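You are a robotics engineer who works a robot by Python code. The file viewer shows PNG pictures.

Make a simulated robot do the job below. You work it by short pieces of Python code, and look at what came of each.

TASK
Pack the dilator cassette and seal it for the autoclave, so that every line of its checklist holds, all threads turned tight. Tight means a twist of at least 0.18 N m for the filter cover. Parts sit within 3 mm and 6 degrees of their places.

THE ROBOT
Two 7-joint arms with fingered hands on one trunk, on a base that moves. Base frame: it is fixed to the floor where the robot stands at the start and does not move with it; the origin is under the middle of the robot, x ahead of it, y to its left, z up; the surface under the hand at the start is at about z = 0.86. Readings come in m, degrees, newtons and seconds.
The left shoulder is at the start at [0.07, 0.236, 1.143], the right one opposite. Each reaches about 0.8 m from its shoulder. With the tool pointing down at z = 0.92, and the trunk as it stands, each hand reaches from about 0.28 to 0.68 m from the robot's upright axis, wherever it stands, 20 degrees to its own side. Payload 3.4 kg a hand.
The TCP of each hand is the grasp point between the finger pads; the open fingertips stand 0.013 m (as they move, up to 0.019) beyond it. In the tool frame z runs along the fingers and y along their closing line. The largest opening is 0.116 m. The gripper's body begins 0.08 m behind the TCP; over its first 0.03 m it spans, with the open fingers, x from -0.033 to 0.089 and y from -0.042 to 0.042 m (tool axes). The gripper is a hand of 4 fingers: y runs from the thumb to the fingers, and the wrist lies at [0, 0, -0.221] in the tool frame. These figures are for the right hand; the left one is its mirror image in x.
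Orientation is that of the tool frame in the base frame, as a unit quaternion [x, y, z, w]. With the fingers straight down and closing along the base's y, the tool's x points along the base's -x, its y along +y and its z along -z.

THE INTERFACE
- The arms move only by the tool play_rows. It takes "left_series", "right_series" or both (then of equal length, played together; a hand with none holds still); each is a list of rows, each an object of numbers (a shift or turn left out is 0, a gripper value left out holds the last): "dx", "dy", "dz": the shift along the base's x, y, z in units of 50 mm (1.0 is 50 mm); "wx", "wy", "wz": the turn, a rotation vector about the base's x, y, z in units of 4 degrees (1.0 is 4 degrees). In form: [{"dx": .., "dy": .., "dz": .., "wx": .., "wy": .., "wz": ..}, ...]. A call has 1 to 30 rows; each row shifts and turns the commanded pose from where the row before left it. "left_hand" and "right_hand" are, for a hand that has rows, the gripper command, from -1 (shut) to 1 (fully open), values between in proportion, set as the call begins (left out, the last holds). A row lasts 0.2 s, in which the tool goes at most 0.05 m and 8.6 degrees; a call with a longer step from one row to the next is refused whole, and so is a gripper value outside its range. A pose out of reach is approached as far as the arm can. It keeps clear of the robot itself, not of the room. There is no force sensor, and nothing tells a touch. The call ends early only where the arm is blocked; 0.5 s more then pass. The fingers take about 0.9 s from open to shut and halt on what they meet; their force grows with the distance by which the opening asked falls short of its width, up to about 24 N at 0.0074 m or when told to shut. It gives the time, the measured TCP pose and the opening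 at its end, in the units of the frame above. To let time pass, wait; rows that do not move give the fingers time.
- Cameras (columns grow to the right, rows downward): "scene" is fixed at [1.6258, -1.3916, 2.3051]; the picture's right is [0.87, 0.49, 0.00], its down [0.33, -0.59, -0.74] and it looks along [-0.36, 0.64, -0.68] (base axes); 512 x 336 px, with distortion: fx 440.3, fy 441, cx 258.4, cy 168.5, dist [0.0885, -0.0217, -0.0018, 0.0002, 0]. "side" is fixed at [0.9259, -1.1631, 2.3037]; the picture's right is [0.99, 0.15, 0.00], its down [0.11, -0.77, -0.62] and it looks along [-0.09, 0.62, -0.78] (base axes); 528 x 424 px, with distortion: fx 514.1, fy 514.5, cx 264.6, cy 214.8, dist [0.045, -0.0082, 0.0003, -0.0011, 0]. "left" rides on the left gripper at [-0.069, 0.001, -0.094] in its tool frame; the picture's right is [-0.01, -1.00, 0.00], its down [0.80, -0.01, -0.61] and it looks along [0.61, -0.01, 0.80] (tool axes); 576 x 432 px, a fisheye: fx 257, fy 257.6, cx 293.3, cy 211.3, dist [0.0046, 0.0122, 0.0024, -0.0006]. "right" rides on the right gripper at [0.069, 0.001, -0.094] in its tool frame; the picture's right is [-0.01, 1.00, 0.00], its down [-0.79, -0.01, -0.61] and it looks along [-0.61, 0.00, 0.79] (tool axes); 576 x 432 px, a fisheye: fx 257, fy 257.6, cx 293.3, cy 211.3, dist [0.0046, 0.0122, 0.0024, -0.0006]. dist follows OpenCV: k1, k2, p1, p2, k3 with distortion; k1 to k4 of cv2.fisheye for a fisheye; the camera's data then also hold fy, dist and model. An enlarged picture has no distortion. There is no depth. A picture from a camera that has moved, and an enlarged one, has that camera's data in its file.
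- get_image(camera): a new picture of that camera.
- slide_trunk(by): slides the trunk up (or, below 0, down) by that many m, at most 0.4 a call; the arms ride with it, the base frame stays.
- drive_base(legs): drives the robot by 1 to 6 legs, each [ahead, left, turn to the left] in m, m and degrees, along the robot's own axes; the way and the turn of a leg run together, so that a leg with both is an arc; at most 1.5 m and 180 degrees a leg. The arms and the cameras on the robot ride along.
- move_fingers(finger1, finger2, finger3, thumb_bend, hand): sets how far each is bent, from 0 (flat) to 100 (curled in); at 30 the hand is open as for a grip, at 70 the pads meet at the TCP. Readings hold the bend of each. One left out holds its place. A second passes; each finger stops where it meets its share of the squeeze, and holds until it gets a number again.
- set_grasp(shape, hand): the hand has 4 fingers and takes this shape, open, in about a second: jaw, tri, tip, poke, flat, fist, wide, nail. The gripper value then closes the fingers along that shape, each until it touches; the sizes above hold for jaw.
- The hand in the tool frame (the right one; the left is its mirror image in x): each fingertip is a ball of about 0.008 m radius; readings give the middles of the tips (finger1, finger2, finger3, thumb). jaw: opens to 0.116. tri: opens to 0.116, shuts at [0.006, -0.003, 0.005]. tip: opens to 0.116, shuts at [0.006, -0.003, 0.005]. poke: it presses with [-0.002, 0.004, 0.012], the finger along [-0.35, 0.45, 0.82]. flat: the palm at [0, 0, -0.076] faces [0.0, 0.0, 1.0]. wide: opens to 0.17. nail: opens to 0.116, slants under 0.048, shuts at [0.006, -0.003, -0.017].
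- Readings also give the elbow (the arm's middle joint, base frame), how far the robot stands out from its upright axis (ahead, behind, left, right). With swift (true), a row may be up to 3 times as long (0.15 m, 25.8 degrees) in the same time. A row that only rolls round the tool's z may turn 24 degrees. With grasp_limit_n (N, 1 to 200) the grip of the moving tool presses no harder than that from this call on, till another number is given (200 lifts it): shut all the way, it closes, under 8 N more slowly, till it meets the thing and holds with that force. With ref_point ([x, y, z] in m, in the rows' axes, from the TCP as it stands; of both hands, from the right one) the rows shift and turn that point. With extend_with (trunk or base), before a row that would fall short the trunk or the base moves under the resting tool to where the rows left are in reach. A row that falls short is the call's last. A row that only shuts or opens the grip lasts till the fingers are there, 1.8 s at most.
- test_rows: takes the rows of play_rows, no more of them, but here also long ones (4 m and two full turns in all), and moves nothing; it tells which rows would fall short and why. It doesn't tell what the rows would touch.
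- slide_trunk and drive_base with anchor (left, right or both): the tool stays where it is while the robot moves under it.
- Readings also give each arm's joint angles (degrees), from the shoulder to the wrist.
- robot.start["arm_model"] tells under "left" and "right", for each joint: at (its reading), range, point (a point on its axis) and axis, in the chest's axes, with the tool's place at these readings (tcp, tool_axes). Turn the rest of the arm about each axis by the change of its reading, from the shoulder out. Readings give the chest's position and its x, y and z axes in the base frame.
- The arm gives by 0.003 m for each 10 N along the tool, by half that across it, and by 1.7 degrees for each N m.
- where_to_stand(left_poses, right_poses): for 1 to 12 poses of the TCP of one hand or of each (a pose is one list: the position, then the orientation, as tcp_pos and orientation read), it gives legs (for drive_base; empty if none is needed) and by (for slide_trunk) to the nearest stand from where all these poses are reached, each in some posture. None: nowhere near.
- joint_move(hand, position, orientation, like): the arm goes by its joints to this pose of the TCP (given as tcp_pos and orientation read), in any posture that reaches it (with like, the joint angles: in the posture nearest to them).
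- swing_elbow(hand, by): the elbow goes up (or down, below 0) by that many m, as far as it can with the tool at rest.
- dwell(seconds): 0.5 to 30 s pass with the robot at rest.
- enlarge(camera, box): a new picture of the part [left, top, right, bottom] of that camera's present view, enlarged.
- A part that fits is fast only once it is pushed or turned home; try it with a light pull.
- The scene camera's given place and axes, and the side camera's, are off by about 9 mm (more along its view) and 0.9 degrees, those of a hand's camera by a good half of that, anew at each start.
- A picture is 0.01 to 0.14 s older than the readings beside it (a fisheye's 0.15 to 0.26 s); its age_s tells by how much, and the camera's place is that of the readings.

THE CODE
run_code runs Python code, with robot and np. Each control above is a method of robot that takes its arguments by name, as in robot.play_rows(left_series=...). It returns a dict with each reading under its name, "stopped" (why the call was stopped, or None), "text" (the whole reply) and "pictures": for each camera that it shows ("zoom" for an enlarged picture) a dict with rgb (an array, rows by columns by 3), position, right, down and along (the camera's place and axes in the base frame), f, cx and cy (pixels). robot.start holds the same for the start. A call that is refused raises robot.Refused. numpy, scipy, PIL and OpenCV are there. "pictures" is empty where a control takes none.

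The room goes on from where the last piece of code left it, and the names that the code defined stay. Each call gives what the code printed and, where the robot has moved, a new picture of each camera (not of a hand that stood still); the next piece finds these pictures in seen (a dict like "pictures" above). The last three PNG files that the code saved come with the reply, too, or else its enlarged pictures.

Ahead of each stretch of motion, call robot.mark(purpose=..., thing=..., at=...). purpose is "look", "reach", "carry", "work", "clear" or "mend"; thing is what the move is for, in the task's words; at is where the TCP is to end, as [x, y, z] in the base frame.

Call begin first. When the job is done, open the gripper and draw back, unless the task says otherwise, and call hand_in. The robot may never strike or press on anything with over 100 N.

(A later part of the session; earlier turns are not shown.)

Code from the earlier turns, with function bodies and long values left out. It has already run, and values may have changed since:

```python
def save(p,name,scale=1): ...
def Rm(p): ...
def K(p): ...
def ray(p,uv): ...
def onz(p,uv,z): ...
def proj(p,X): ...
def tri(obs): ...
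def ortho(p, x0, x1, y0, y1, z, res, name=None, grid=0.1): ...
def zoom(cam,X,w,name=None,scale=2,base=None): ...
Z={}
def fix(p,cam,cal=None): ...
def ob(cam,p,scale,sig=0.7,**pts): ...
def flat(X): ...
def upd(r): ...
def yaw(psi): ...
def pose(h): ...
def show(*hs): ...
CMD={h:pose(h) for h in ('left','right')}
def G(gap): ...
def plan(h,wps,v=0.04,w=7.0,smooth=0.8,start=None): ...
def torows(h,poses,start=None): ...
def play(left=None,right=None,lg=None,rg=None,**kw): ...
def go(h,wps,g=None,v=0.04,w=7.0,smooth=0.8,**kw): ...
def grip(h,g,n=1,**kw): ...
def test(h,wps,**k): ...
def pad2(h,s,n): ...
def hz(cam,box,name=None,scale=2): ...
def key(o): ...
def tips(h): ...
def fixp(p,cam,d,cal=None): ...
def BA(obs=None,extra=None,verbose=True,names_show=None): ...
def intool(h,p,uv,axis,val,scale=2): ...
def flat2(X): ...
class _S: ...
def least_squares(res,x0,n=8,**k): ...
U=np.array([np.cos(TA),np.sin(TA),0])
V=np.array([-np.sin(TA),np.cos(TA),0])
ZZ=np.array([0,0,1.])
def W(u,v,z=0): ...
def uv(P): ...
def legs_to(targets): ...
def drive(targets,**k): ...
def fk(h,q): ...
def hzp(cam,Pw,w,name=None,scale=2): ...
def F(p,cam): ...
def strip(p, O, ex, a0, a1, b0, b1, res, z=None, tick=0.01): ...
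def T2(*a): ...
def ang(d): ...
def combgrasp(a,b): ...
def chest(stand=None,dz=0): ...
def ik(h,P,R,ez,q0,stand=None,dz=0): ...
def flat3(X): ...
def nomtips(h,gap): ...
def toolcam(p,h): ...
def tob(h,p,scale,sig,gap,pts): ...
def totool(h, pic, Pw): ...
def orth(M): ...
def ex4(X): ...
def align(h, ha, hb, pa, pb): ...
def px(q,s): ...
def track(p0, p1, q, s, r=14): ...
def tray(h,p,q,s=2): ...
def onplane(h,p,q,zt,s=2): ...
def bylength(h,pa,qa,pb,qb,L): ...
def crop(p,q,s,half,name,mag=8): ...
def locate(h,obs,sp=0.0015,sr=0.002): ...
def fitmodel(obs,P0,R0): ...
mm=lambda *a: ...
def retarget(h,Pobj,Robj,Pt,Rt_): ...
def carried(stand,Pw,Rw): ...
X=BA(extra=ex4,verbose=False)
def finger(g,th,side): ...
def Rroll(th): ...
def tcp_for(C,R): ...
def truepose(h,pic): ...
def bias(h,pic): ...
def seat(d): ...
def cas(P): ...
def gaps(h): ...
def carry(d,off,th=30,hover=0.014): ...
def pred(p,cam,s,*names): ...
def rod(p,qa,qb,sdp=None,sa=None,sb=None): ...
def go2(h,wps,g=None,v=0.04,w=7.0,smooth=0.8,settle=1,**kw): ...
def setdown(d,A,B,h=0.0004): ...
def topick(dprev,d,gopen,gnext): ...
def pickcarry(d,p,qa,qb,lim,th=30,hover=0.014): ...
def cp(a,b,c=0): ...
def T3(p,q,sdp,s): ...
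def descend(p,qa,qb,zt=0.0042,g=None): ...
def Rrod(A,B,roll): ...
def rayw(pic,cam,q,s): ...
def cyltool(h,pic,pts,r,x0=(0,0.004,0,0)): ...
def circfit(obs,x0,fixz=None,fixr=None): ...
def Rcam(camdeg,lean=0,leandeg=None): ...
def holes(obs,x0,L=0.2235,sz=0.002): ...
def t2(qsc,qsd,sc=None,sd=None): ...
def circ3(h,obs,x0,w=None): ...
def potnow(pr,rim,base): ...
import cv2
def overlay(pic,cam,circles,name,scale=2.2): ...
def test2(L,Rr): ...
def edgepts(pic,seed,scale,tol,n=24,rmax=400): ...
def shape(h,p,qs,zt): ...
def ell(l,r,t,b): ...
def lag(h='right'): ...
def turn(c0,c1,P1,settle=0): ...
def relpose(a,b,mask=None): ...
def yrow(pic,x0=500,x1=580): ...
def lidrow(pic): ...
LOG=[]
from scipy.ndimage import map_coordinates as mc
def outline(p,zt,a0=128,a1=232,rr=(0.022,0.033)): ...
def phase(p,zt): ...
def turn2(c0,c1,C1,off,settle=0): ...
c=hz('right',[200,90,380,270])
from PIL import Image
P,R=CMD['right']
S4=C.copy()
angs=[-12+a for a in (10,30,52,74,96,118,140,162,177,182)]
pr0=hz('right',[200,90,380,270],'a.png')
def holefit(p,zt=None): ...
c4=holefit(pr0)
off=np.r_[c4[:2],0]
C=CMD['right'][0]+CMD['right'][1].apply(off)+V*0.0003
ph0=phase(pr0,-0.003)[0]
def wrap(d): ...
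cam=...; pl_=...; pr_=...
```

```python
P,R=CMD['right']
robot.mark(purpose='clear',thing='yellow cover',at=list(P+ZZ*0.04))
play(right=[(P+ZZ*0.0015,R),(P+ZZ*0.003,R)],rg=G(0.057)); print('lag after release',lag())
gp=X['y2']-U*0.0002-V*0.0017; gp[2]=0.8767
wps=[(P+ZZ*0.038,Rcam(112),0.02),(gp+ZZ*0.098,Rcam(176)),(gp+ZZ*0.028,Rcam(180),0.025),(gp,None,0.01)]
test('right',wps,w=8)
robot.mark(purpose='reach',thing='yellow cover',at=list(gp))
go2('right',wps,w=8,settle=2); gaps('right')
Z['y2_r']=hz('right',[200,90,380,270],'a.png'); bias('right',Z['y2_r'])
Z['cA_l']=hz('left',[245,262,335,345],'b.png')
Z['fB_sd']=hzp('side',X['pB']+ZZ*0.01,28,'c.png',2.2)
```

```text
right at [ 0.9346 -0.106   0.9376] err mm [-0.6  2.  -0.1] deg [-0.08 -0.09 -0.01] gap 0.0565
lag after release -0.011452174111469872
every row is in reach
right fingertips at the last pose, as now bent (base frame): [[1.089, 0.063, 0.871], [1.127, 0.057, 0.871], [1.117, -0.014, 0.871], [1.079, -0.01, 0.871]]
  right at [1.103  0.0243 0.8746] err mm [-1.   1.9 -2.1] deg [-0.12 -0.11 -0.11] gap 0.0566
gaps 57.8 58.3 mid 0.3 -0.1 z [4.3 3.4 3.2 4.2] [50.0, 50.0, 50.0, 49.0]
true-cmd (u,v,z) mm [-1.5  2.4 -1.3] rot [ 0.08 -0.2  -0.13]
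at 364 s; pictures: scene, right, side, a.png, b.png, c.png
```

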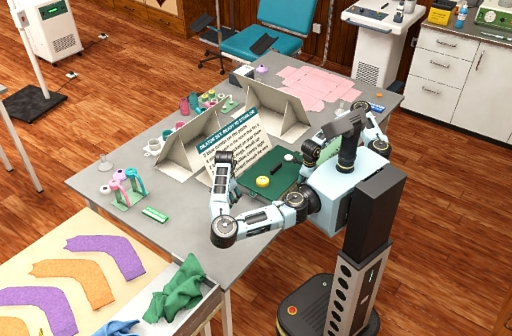

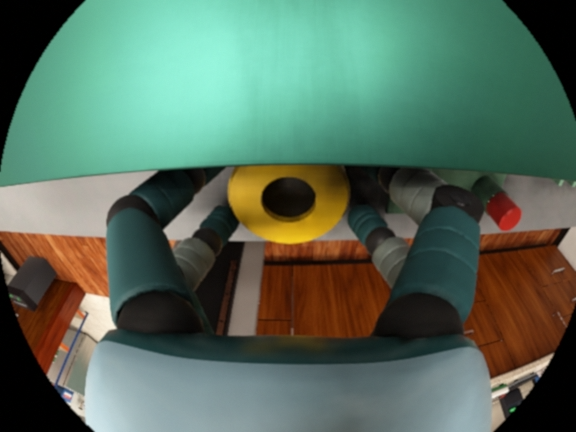

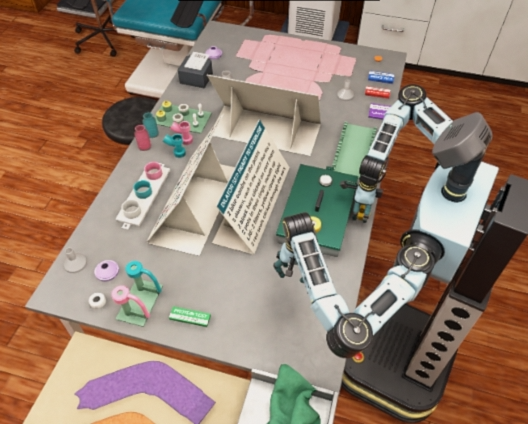

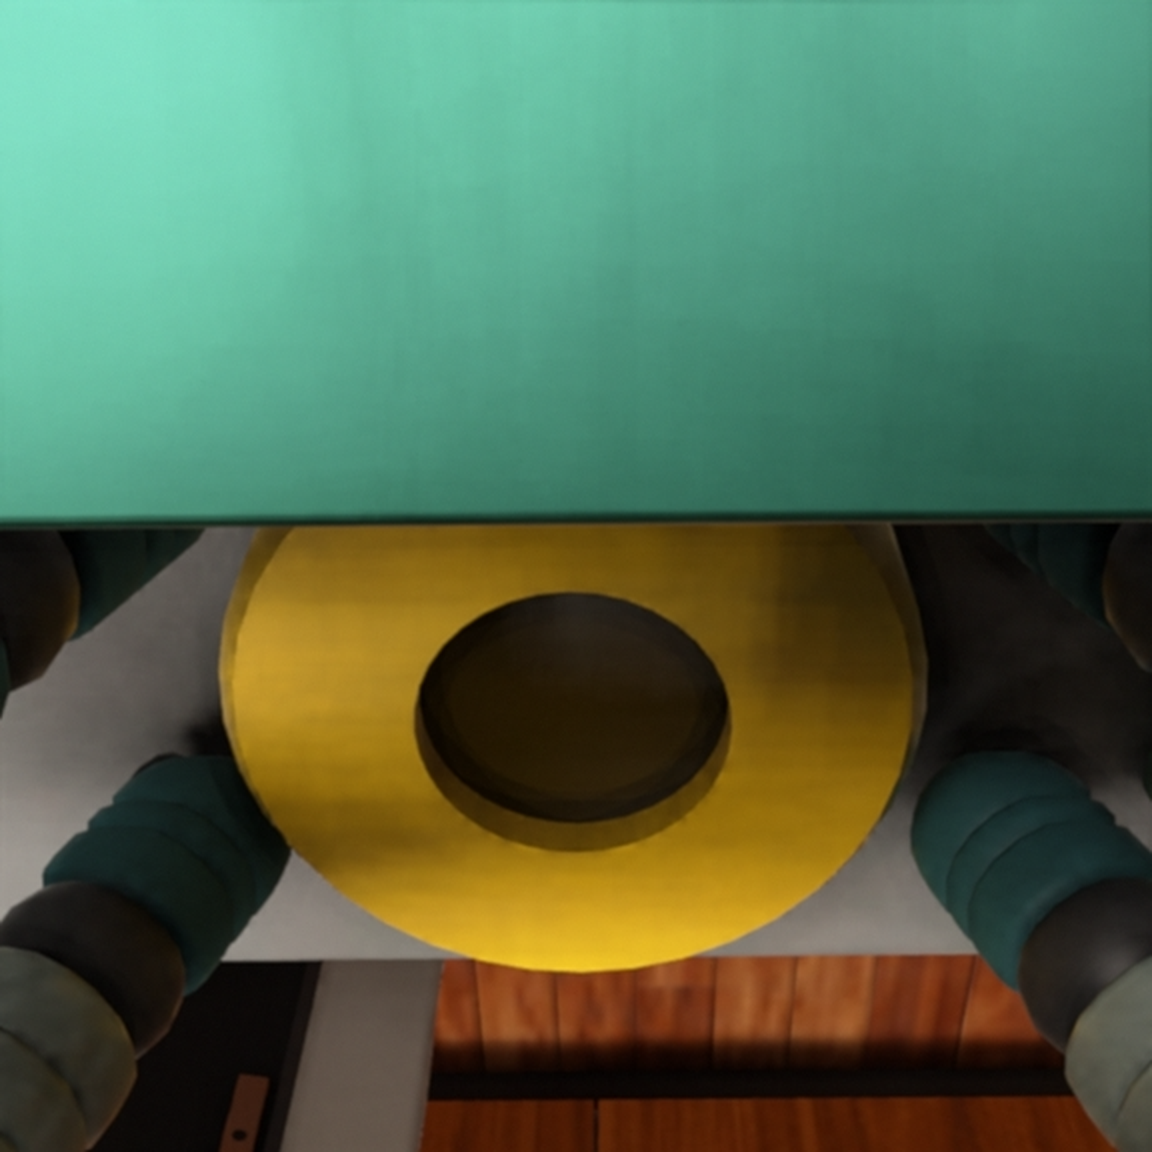

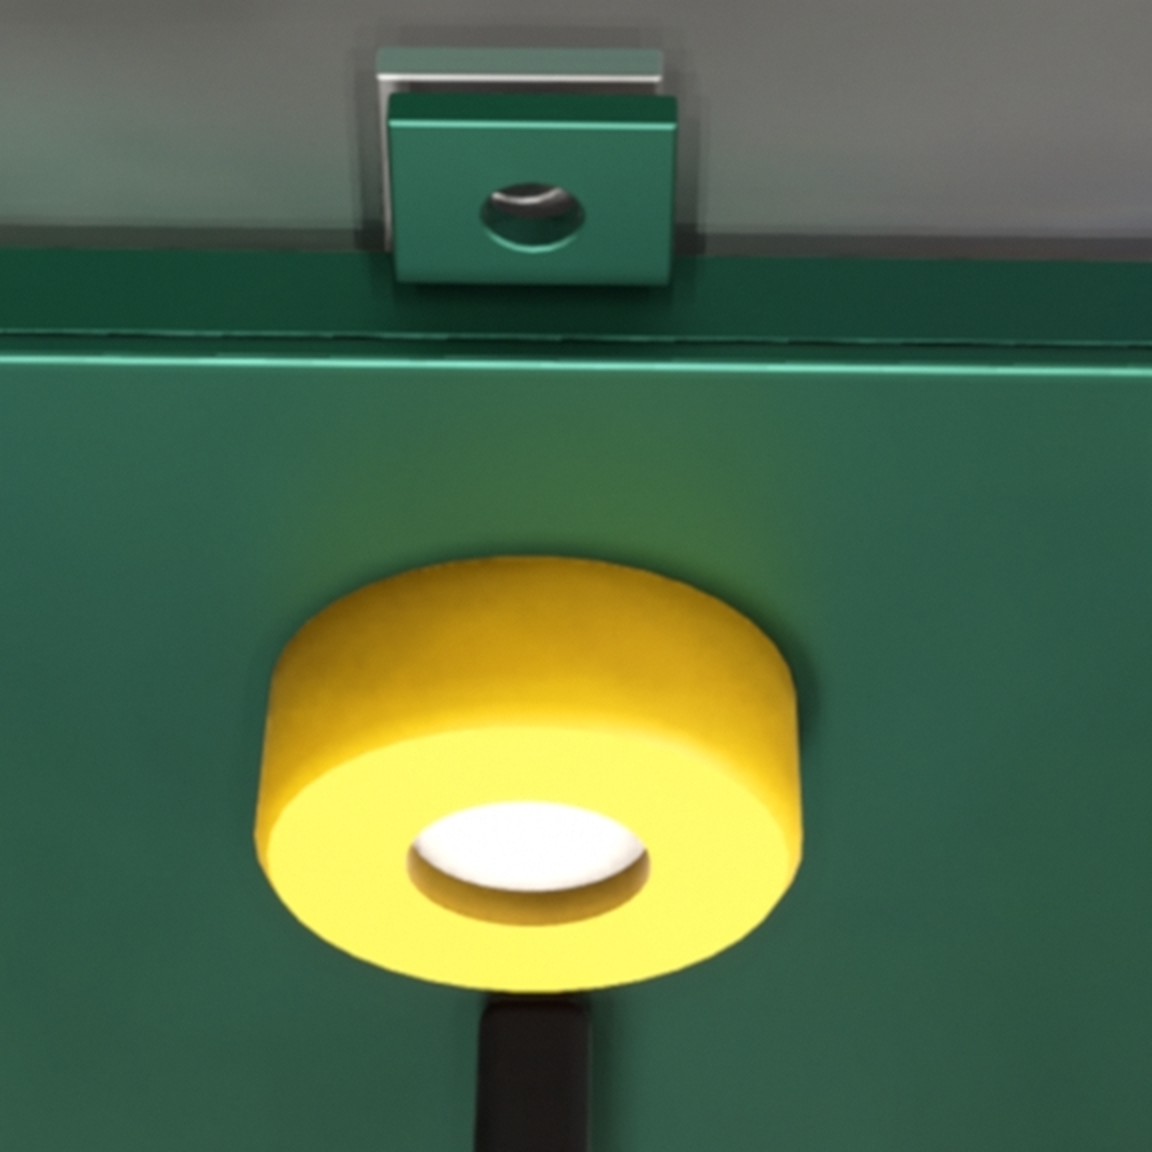

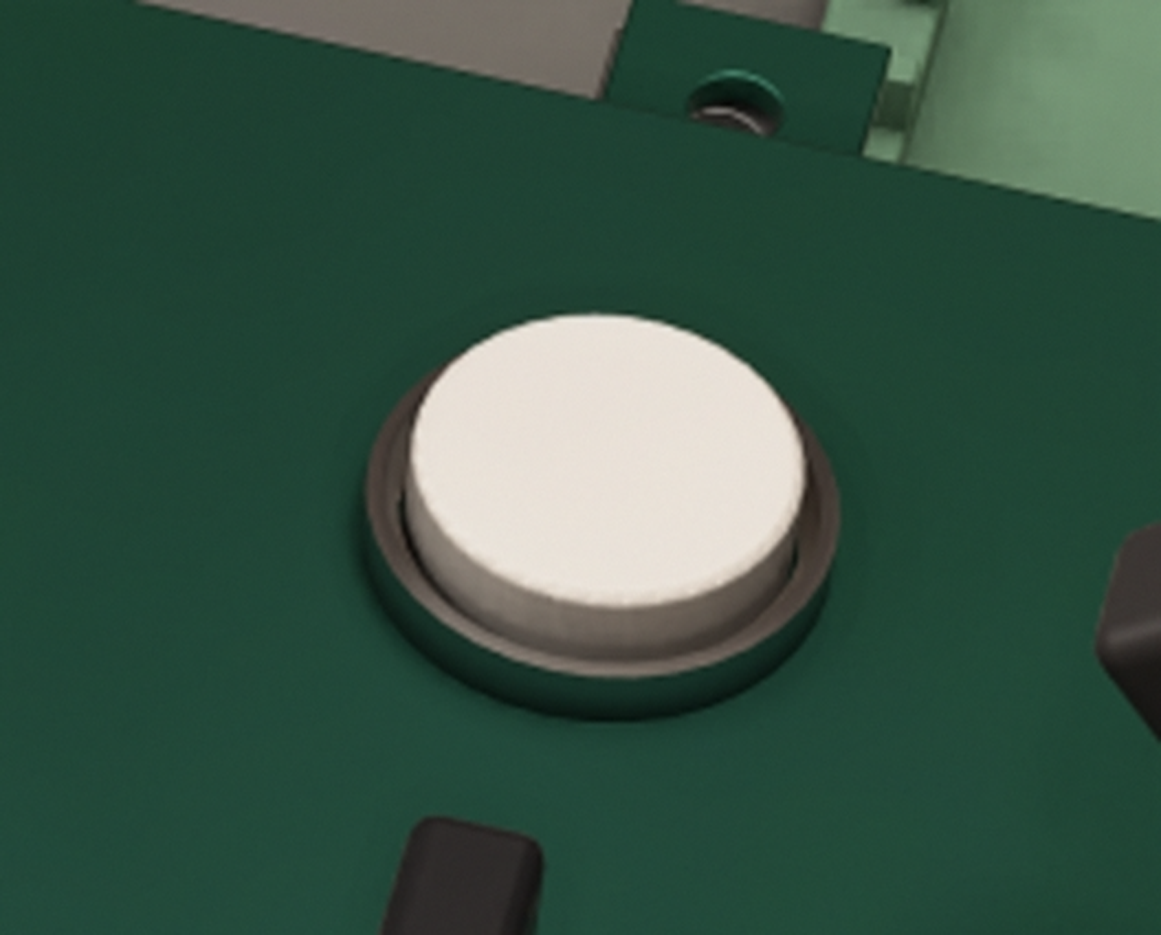

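```python
gp2=gp+U*0.0012-V*0.0014
play(right=[(gp2,Rcam(180))],rg=-1,grasp_limit_n=10); play(right=[(gp2,Rcam(180))]*2); gaps('right')
X['pB']=W(0.9412,0.2326,0.9212)
hov=X['pB']+U*0.0008-V*0.003; hov[2]=0.9545
wps=[(gp2+ZZ*0.02,None,0.012),(gp2+ZZ*0.088,Rcam(188),0.03),(hov+ZZ*0.012,Rcam(288)),(hov,Rcam(305),0.01)]
test('right',wps,w=8.0)
robot.mark(purpose='carry',thing='yellow cover',at=list(hov-ZZ*0.016))
go2('right',wps,w=8.0,settle=2); gaps('right'); show('right')
Z['c2_h']=hz('right',[200,90,380,270],'a.png')
Z['c2_sc']=hzp('scene',X['pB']+ZZ*0.015,30,'b.png',2.2)
Z['c2_sd']=hzp('side',X['pB']+ZZ*0.015,34,'c.png',2.2); cB=holefit(Z['c2_h']); bias('right',Z['c2_h'])
```

```text
right at [1.1039 0.0225 0.875 ] err mm [-1.1  1.7 -1.7] deg [-0.12 -0.11 -0.11] gap 0.0447
  right at [1.1037 0.0227 0.8746] err mm [-1.3  1.9 -2.1] deg [-0.12 -0.11 -0.11] gap 0.0428
gaps 39.5 42.9 mid 0.2 0.4 z [4.9 4.5 4.1 4.6] [56.0, 56.0, 55.0, 55.0]
every row is in reach
right fingertips at the last pose, as now bent (base frame): [[0.948, 0.072, 0.948], [0.929, 0.105, 0.948], [0.981, 0.132, 0.948], [0.997, 0.097, 0.948]]
  right at [0.9624 0.1014 0.9529] err mm [-2.   1.8 -1.6] deg [-0.12 -0.2  -0.03] gap 0.0419
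gaps 39.5 42.9 mid 0.2 0.4 z [4.9 4.5 4.1 4.6] [56.0, 56.0, 56.0, 55.0]
right [0.9624 0.1014 0.9529] ypr [117.17   0.2   -0.12] gap 0.0419 q [95.8, 37.3, -91.7, 100.5, -84.9, 90.9, -164.6] elbow [1.2075, 0.2855, 1.1681]
base [1.3615, -0.1753, 159.6] chest [1.3567, -0.1747, 1.1444] t 370.1
centre in tool [-0.8 -0.2 -2.9] tilt [-0.  0.] rms 0.11
true-cmd (u,v,z) mm [ 0.1  3.9 -1.9] rot [ 0.01 -0.16 -0.09]
at 370 s; pictures: scene, right, side, a.png, b.png, c.png
```

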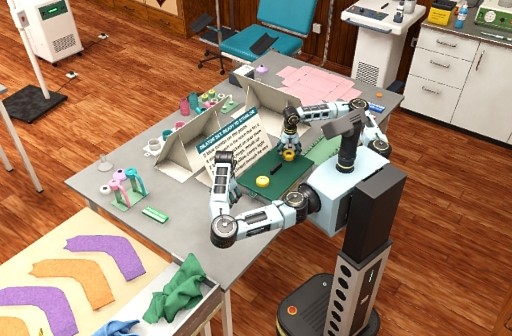

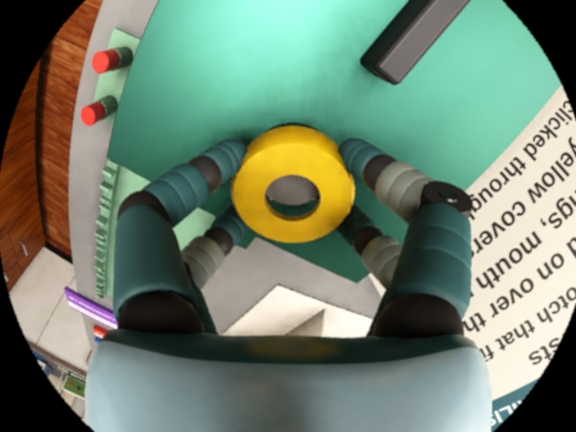

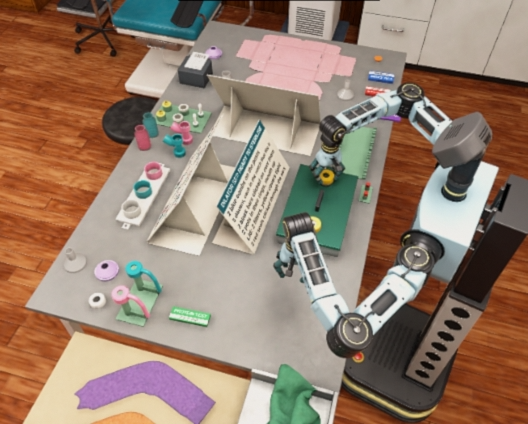

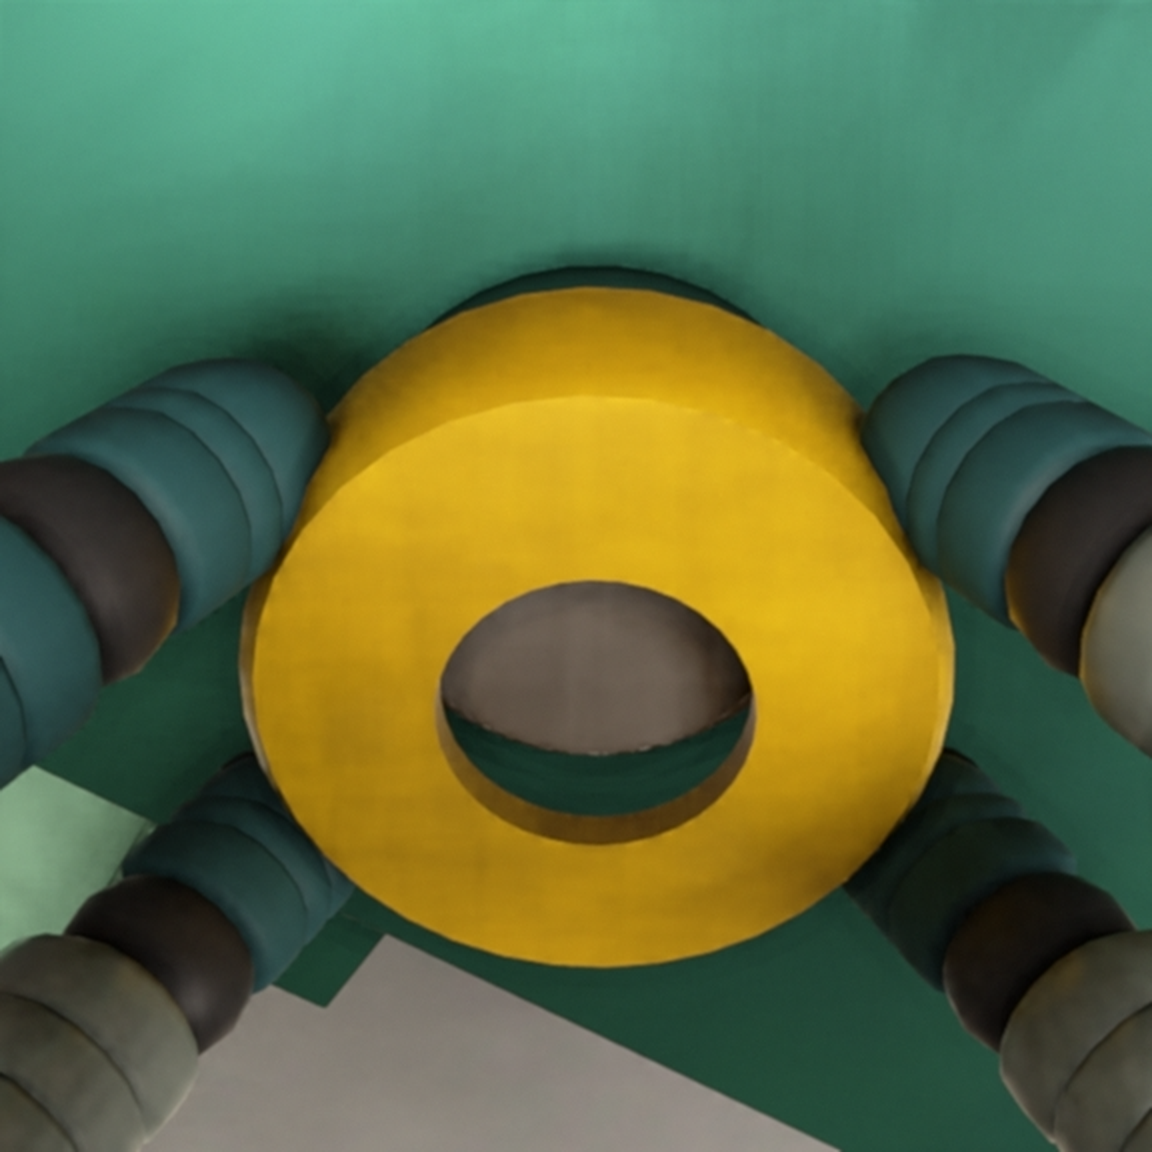

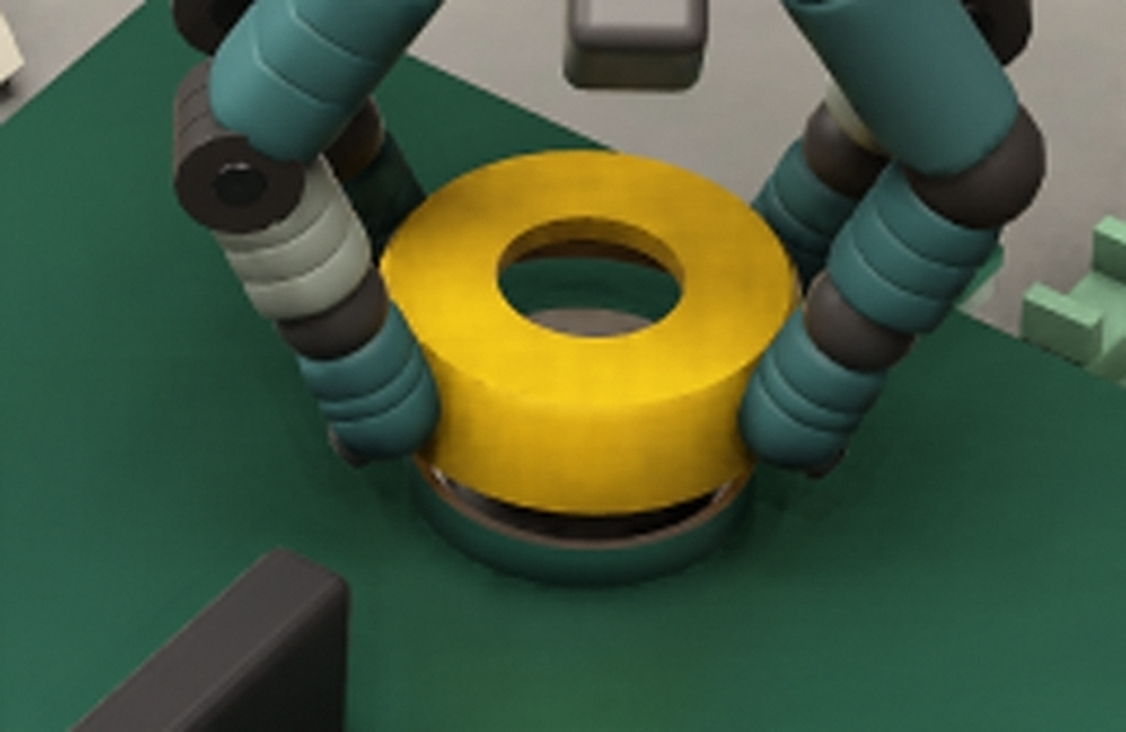

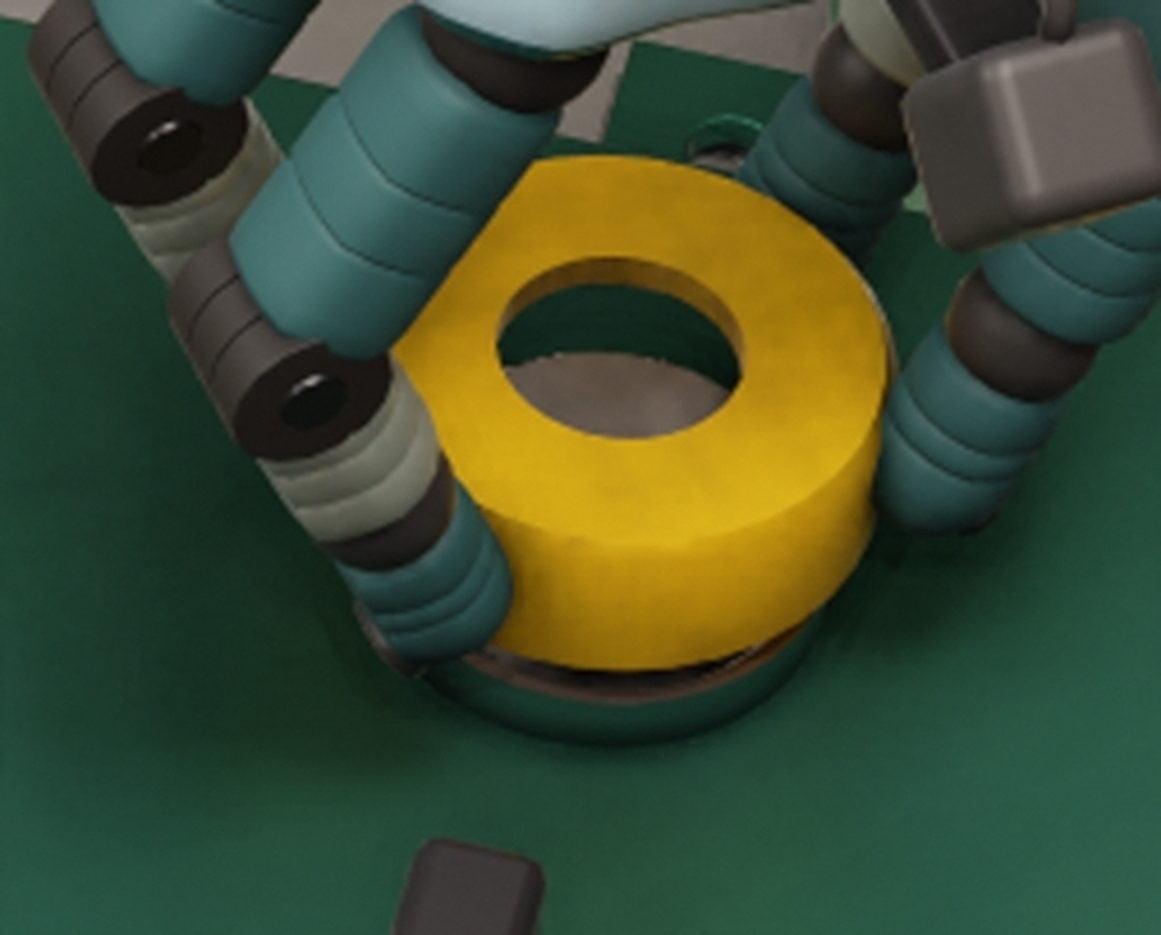

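```python
p=Z['c2_h']; Z['seal_r4']=hz('right',[70,30,150,140])
rb=[(432,325),(480,293),(540,272),(598,266),(660,272),(715,292),(760,322)]
ft=[(450,708),(500,737),(550,751),(600,755),(650,750),(700,733),(745,698)]
sc=Z['c2_sc']; sd=Z['c2_sd']
hs=[(498,276),(684,276),(591,216),(591,337),(525,233),(657,233),(525,319),(657,319)]
hd=[(496,338),(745,355),(615,256),(628,438),(535,278),(708,292),(535,406),(710,413)]
ringsd=[(365,490),(840,522),(610,677),(415,605),(790,615),(500,657),(720,655)]
xr=circfit([(Z['fB_sd'],'side',2.2,ringsd)],np.r_[X['pB']+ZZ*0.007,0.0245],fixz=0.928)
xs=circfit([(sc,'scene',2.2,[(418,458),(450,510),(520,540),(585,549),(650,540),(715,510),(750,470)])],xr,fixz=0.928,fixr=0.0243)
for z in (0.9545,0.9555,0.9565):
    a=circfit([(sd,'side',2.2,hd)],xr,fixz=z); b=circfit([(sc,'scene',2.2,hs)],xr,fixz=z); print(z,'  cover-ring',(uv(a[:3]-xr[:3])*1000).round(1),(uv(b[:3]-xs[:3])*1000).round(1))
P,R=truepose('right',p); zt=(R.inv().apply(X['pB']-P))[2]; print(uv(P),zt)
cr,nr=circ3('right',[(p,rb,0.0245,0,1),(p,ft,0.0192,-0.0133,0.5)],[0,0,zt,0,0],w=300)
print('ring-cover, uv mm',(uv(R.apply(cr-cB))*1000).round(1))
```

```text
centre [0.9413 0.2336 0.928 ] dia 48.5 rms 0.19
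centre [0.9407 0.2338 0.928 ] dia 48.6 rms 0.29
centre [0.9405 0.2354 0.9545] dia 25.5 rms 0.1
centre [0.9396 0.2357 0.9545] dia 25.8 rms 0.17
0.9545   cover-ring [-0.7  1.8 26.5] [-1.1  1.9 26.5]
centre [0.9406 0.2344 0.9555] dia 25.5 rms 0.1
centre [0.9402 0.2347 0.9555] dia 25.8 rms 0.17
0.9555   cover-ring [-0.6  0.9 27.5] [-0.4  0.9 27.5]
centre [0.9407 0.2335 0.9565] dia 25.5 rms 0.1
centre [0.9409 0.2337 0.9565] dia 25.8 rms 0.17
0.9565   cover-ring [-0.5 -0.1 28.5] [ 0.2 -0.2 28.5]
[0.9421 0.2335 0.9526] 0.03140149548167949
centre in tool [ 0.7 -0.1 30.2] tilt [-0. -0.] rms 0.1
ring-cover, uv mm [  0.8  -1.2 -33.1]
at 370 s; pictures: 825_zoom.png
```

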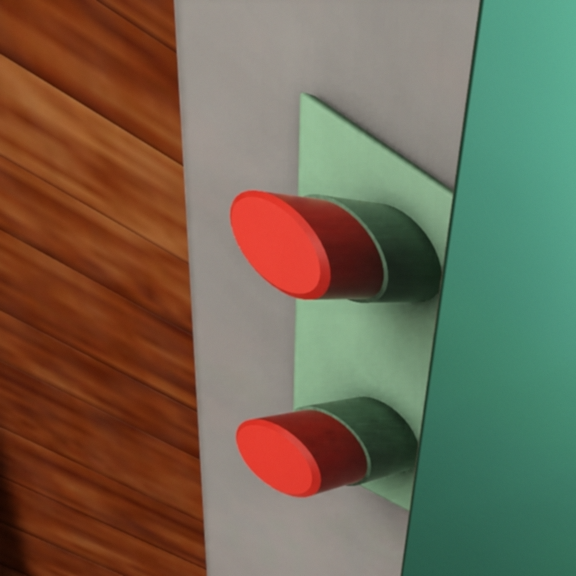

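```python
P,R=CMD['right']
put=P+U*0.0006-V*0.001-ZZ*0.0144
go2('right',[(put+ZZ*0.009,None,0.005),(put,None,0.004)],smooth=0.5,settle=1); gaps('right')
Z['c2_h2']=hz('right',[200,90,380,270],'a.png'); cB2=holefit(Z['c2_h2']); bias('right',Z['c2_h2'])
Z['c2_sc2']=hzp('scene',X['pB']+ZZ*0.015,30,'b.png',2.2)
Z['c2_sd2']=hzp('side',X['pB']+ZZ*0.015,34,'c.png',2.2)
```

```text
right at [0.9647 0.101  0.9419] err mm [-0.2  2.4  1.8] deg [-0.12 -0.2  -0.13] gap 0.0419
gaps 39.5 42.9 mid 0.2 0.4 z [4.9 4.5 4.1 4.6] [56.0, 56.0, 55.0, 55.0]
centre in tool [-0.5 -0.4 -3.9] tilt [-0.  0.] rms 0.08
true-cmd (u,v,z) mm [-0.4  3.3  1.9] rot [ 0.01 -0.04 -0.17]
at 372 s; pictures: scene, right, side, a.png, b.png, c.png
```

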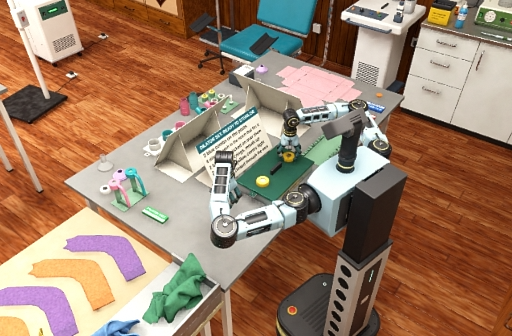

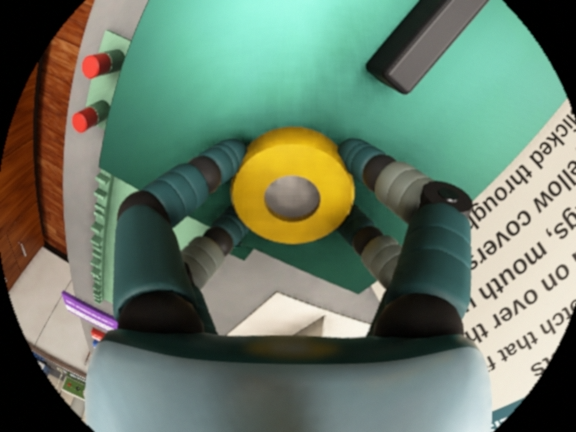

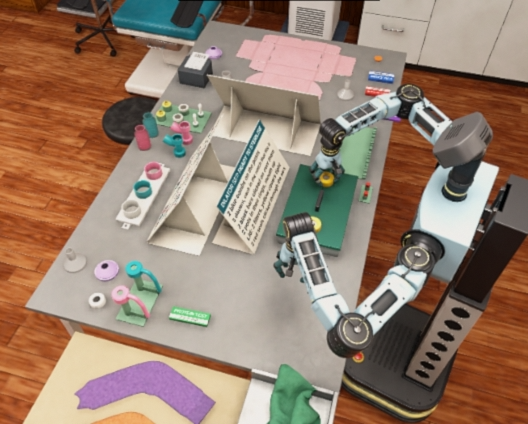

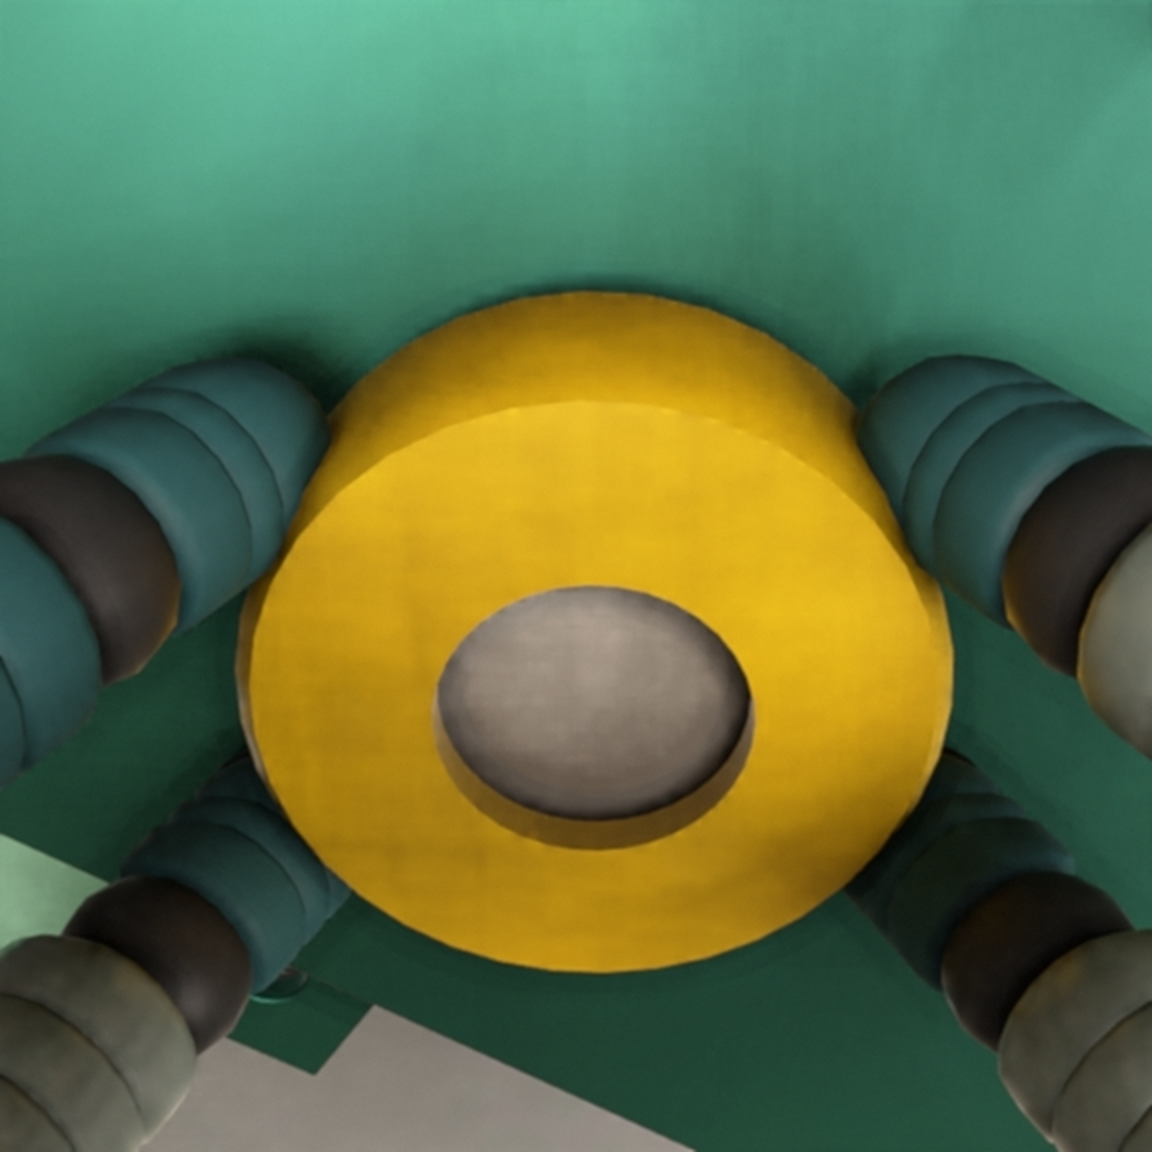

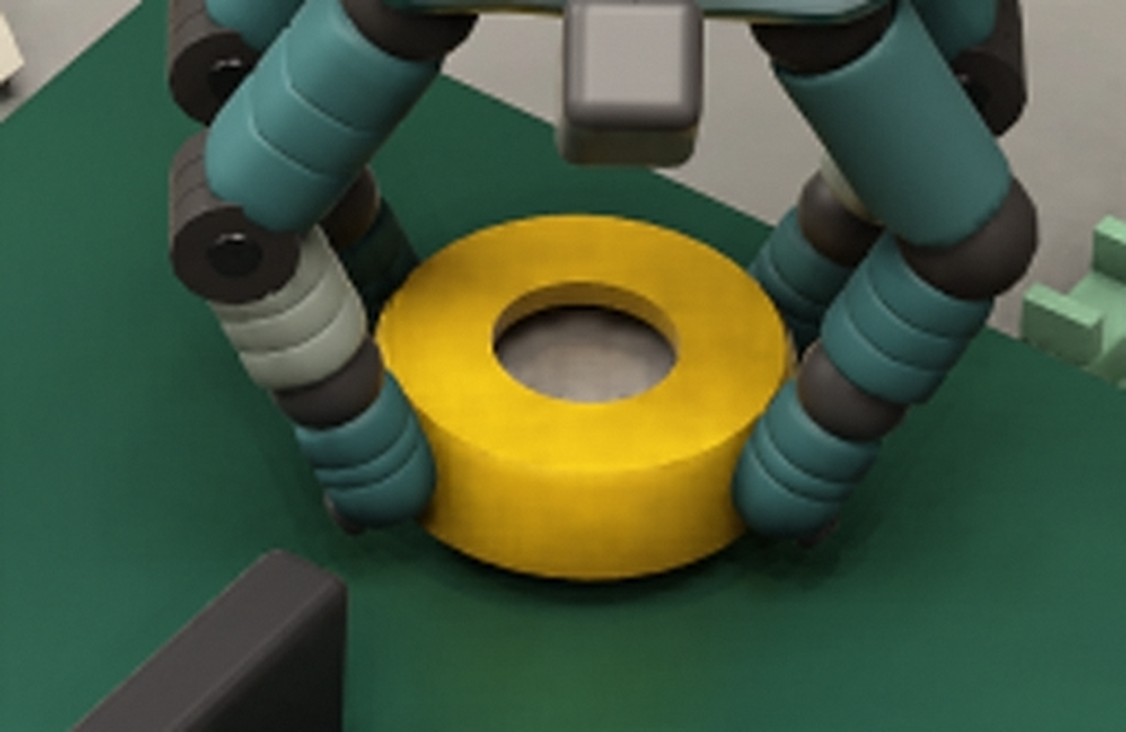

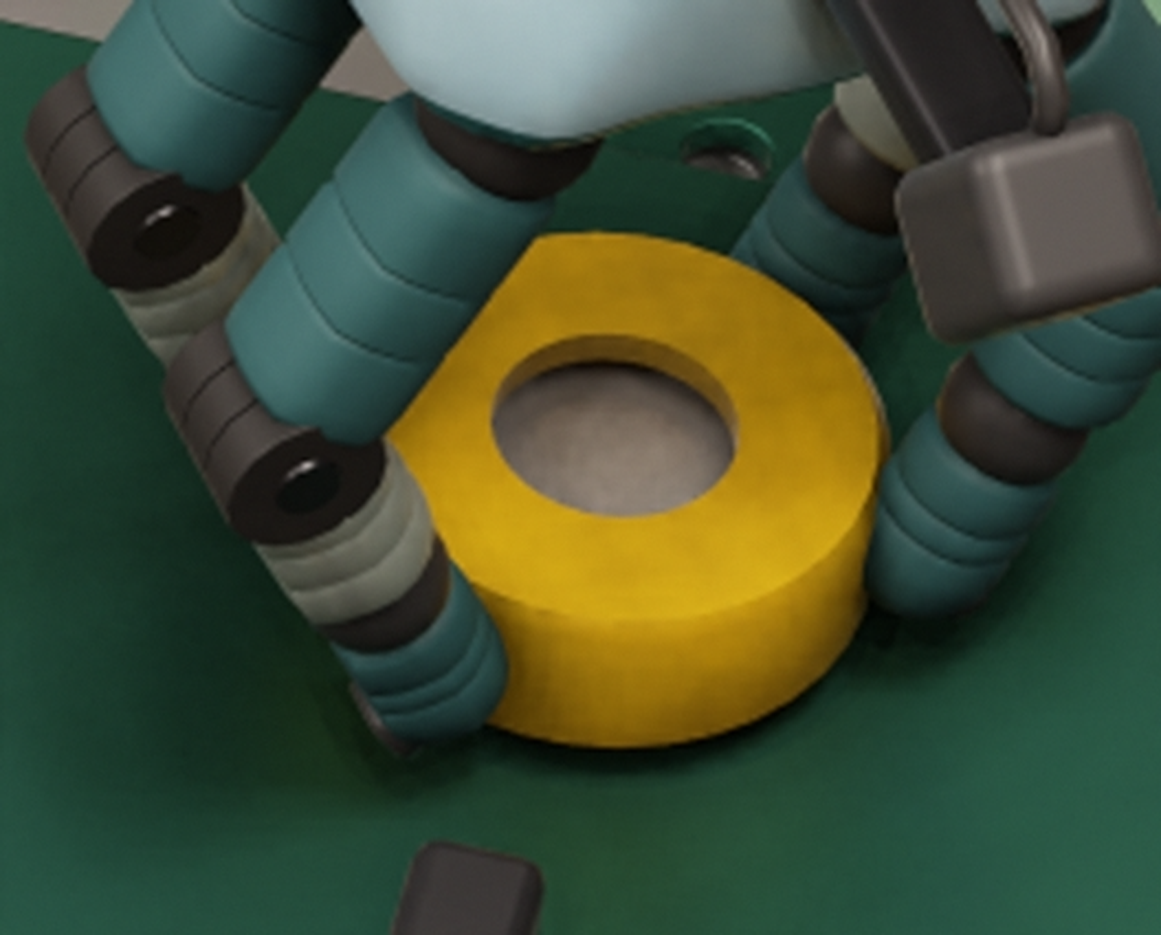

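```python
def rolls(c0,c1,step=20,ease=(6,12)):
    d=abs(c1-c0); sg=np.sign(c1-c0); e=list(ease); mid=d-2*sum(e); n=int(np.ceil(mid/step)); st=e+[mid/n]*n+e[::-1]; return list(c0+sg*np.cumsum(st))
P,R=CMD['right']
robot.mark(purpose='work',thing='yellow cover',at=list(P-ZZ*0.004))
P1=P-ZZ*0.0006
s=[(P+(P1-P)*(i+1)/4,Rcam(305-7*(i+1))) for i in range(4)]+[(P1,Rcam(a)) for a in rolls(277,-28,ease=(12,))]
play(right=s); show('right'); print(lag())
Z['c2_h3']=hz('right',[200,90,380,270],'a.png'); cB3=holefit(Z['c2_h3']); bias('right',Z['c2_h3']); print(phase(Z['c2_h2'],-0.004),phase(Z['c2_h3'],-0.004))
Z['c2_sc3']=hzp('scene',X['pB']+ZZ*0.015,30,'b.png',2.2)
Z['c2_sd3']=hzp('side',X['pB']+ZZ*0.015,34,'c.png',2.2)
```

```text
right at [0.9643 0.1005 0.9379] err mm [-0.6  1.9 -1.6] deg [ 0.22 -0.07  0.05] gap 0.043
right [0.9643 0.1005 0.9379] ypr [144.25  -0.07  -0.22] gap 0.043 q [101.6, 36.6, -100.5, 100.9, -81.7, 84.9, 168.4] elbow [1.2116, 0.2834, 1.1844]
base [1.3615, -0.1753, 159.6] chest [1.3581, -0.1737, 1.1417] t 376.8
0.053157798682353756
centre in tool [-0.6 -0.2 -3.8] tilt [-0.  0.] rms 0.12
true-cmd (u,v,z) mm [-0.5  3.4  0.3] rot [ 0.3   0.01 -0.04]
(-0.78, np.float64(0.042)) (-1.14, np.float64(0.039))
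at 377 s; pictures: scene, right, side, a.png, b.png, c.png
```

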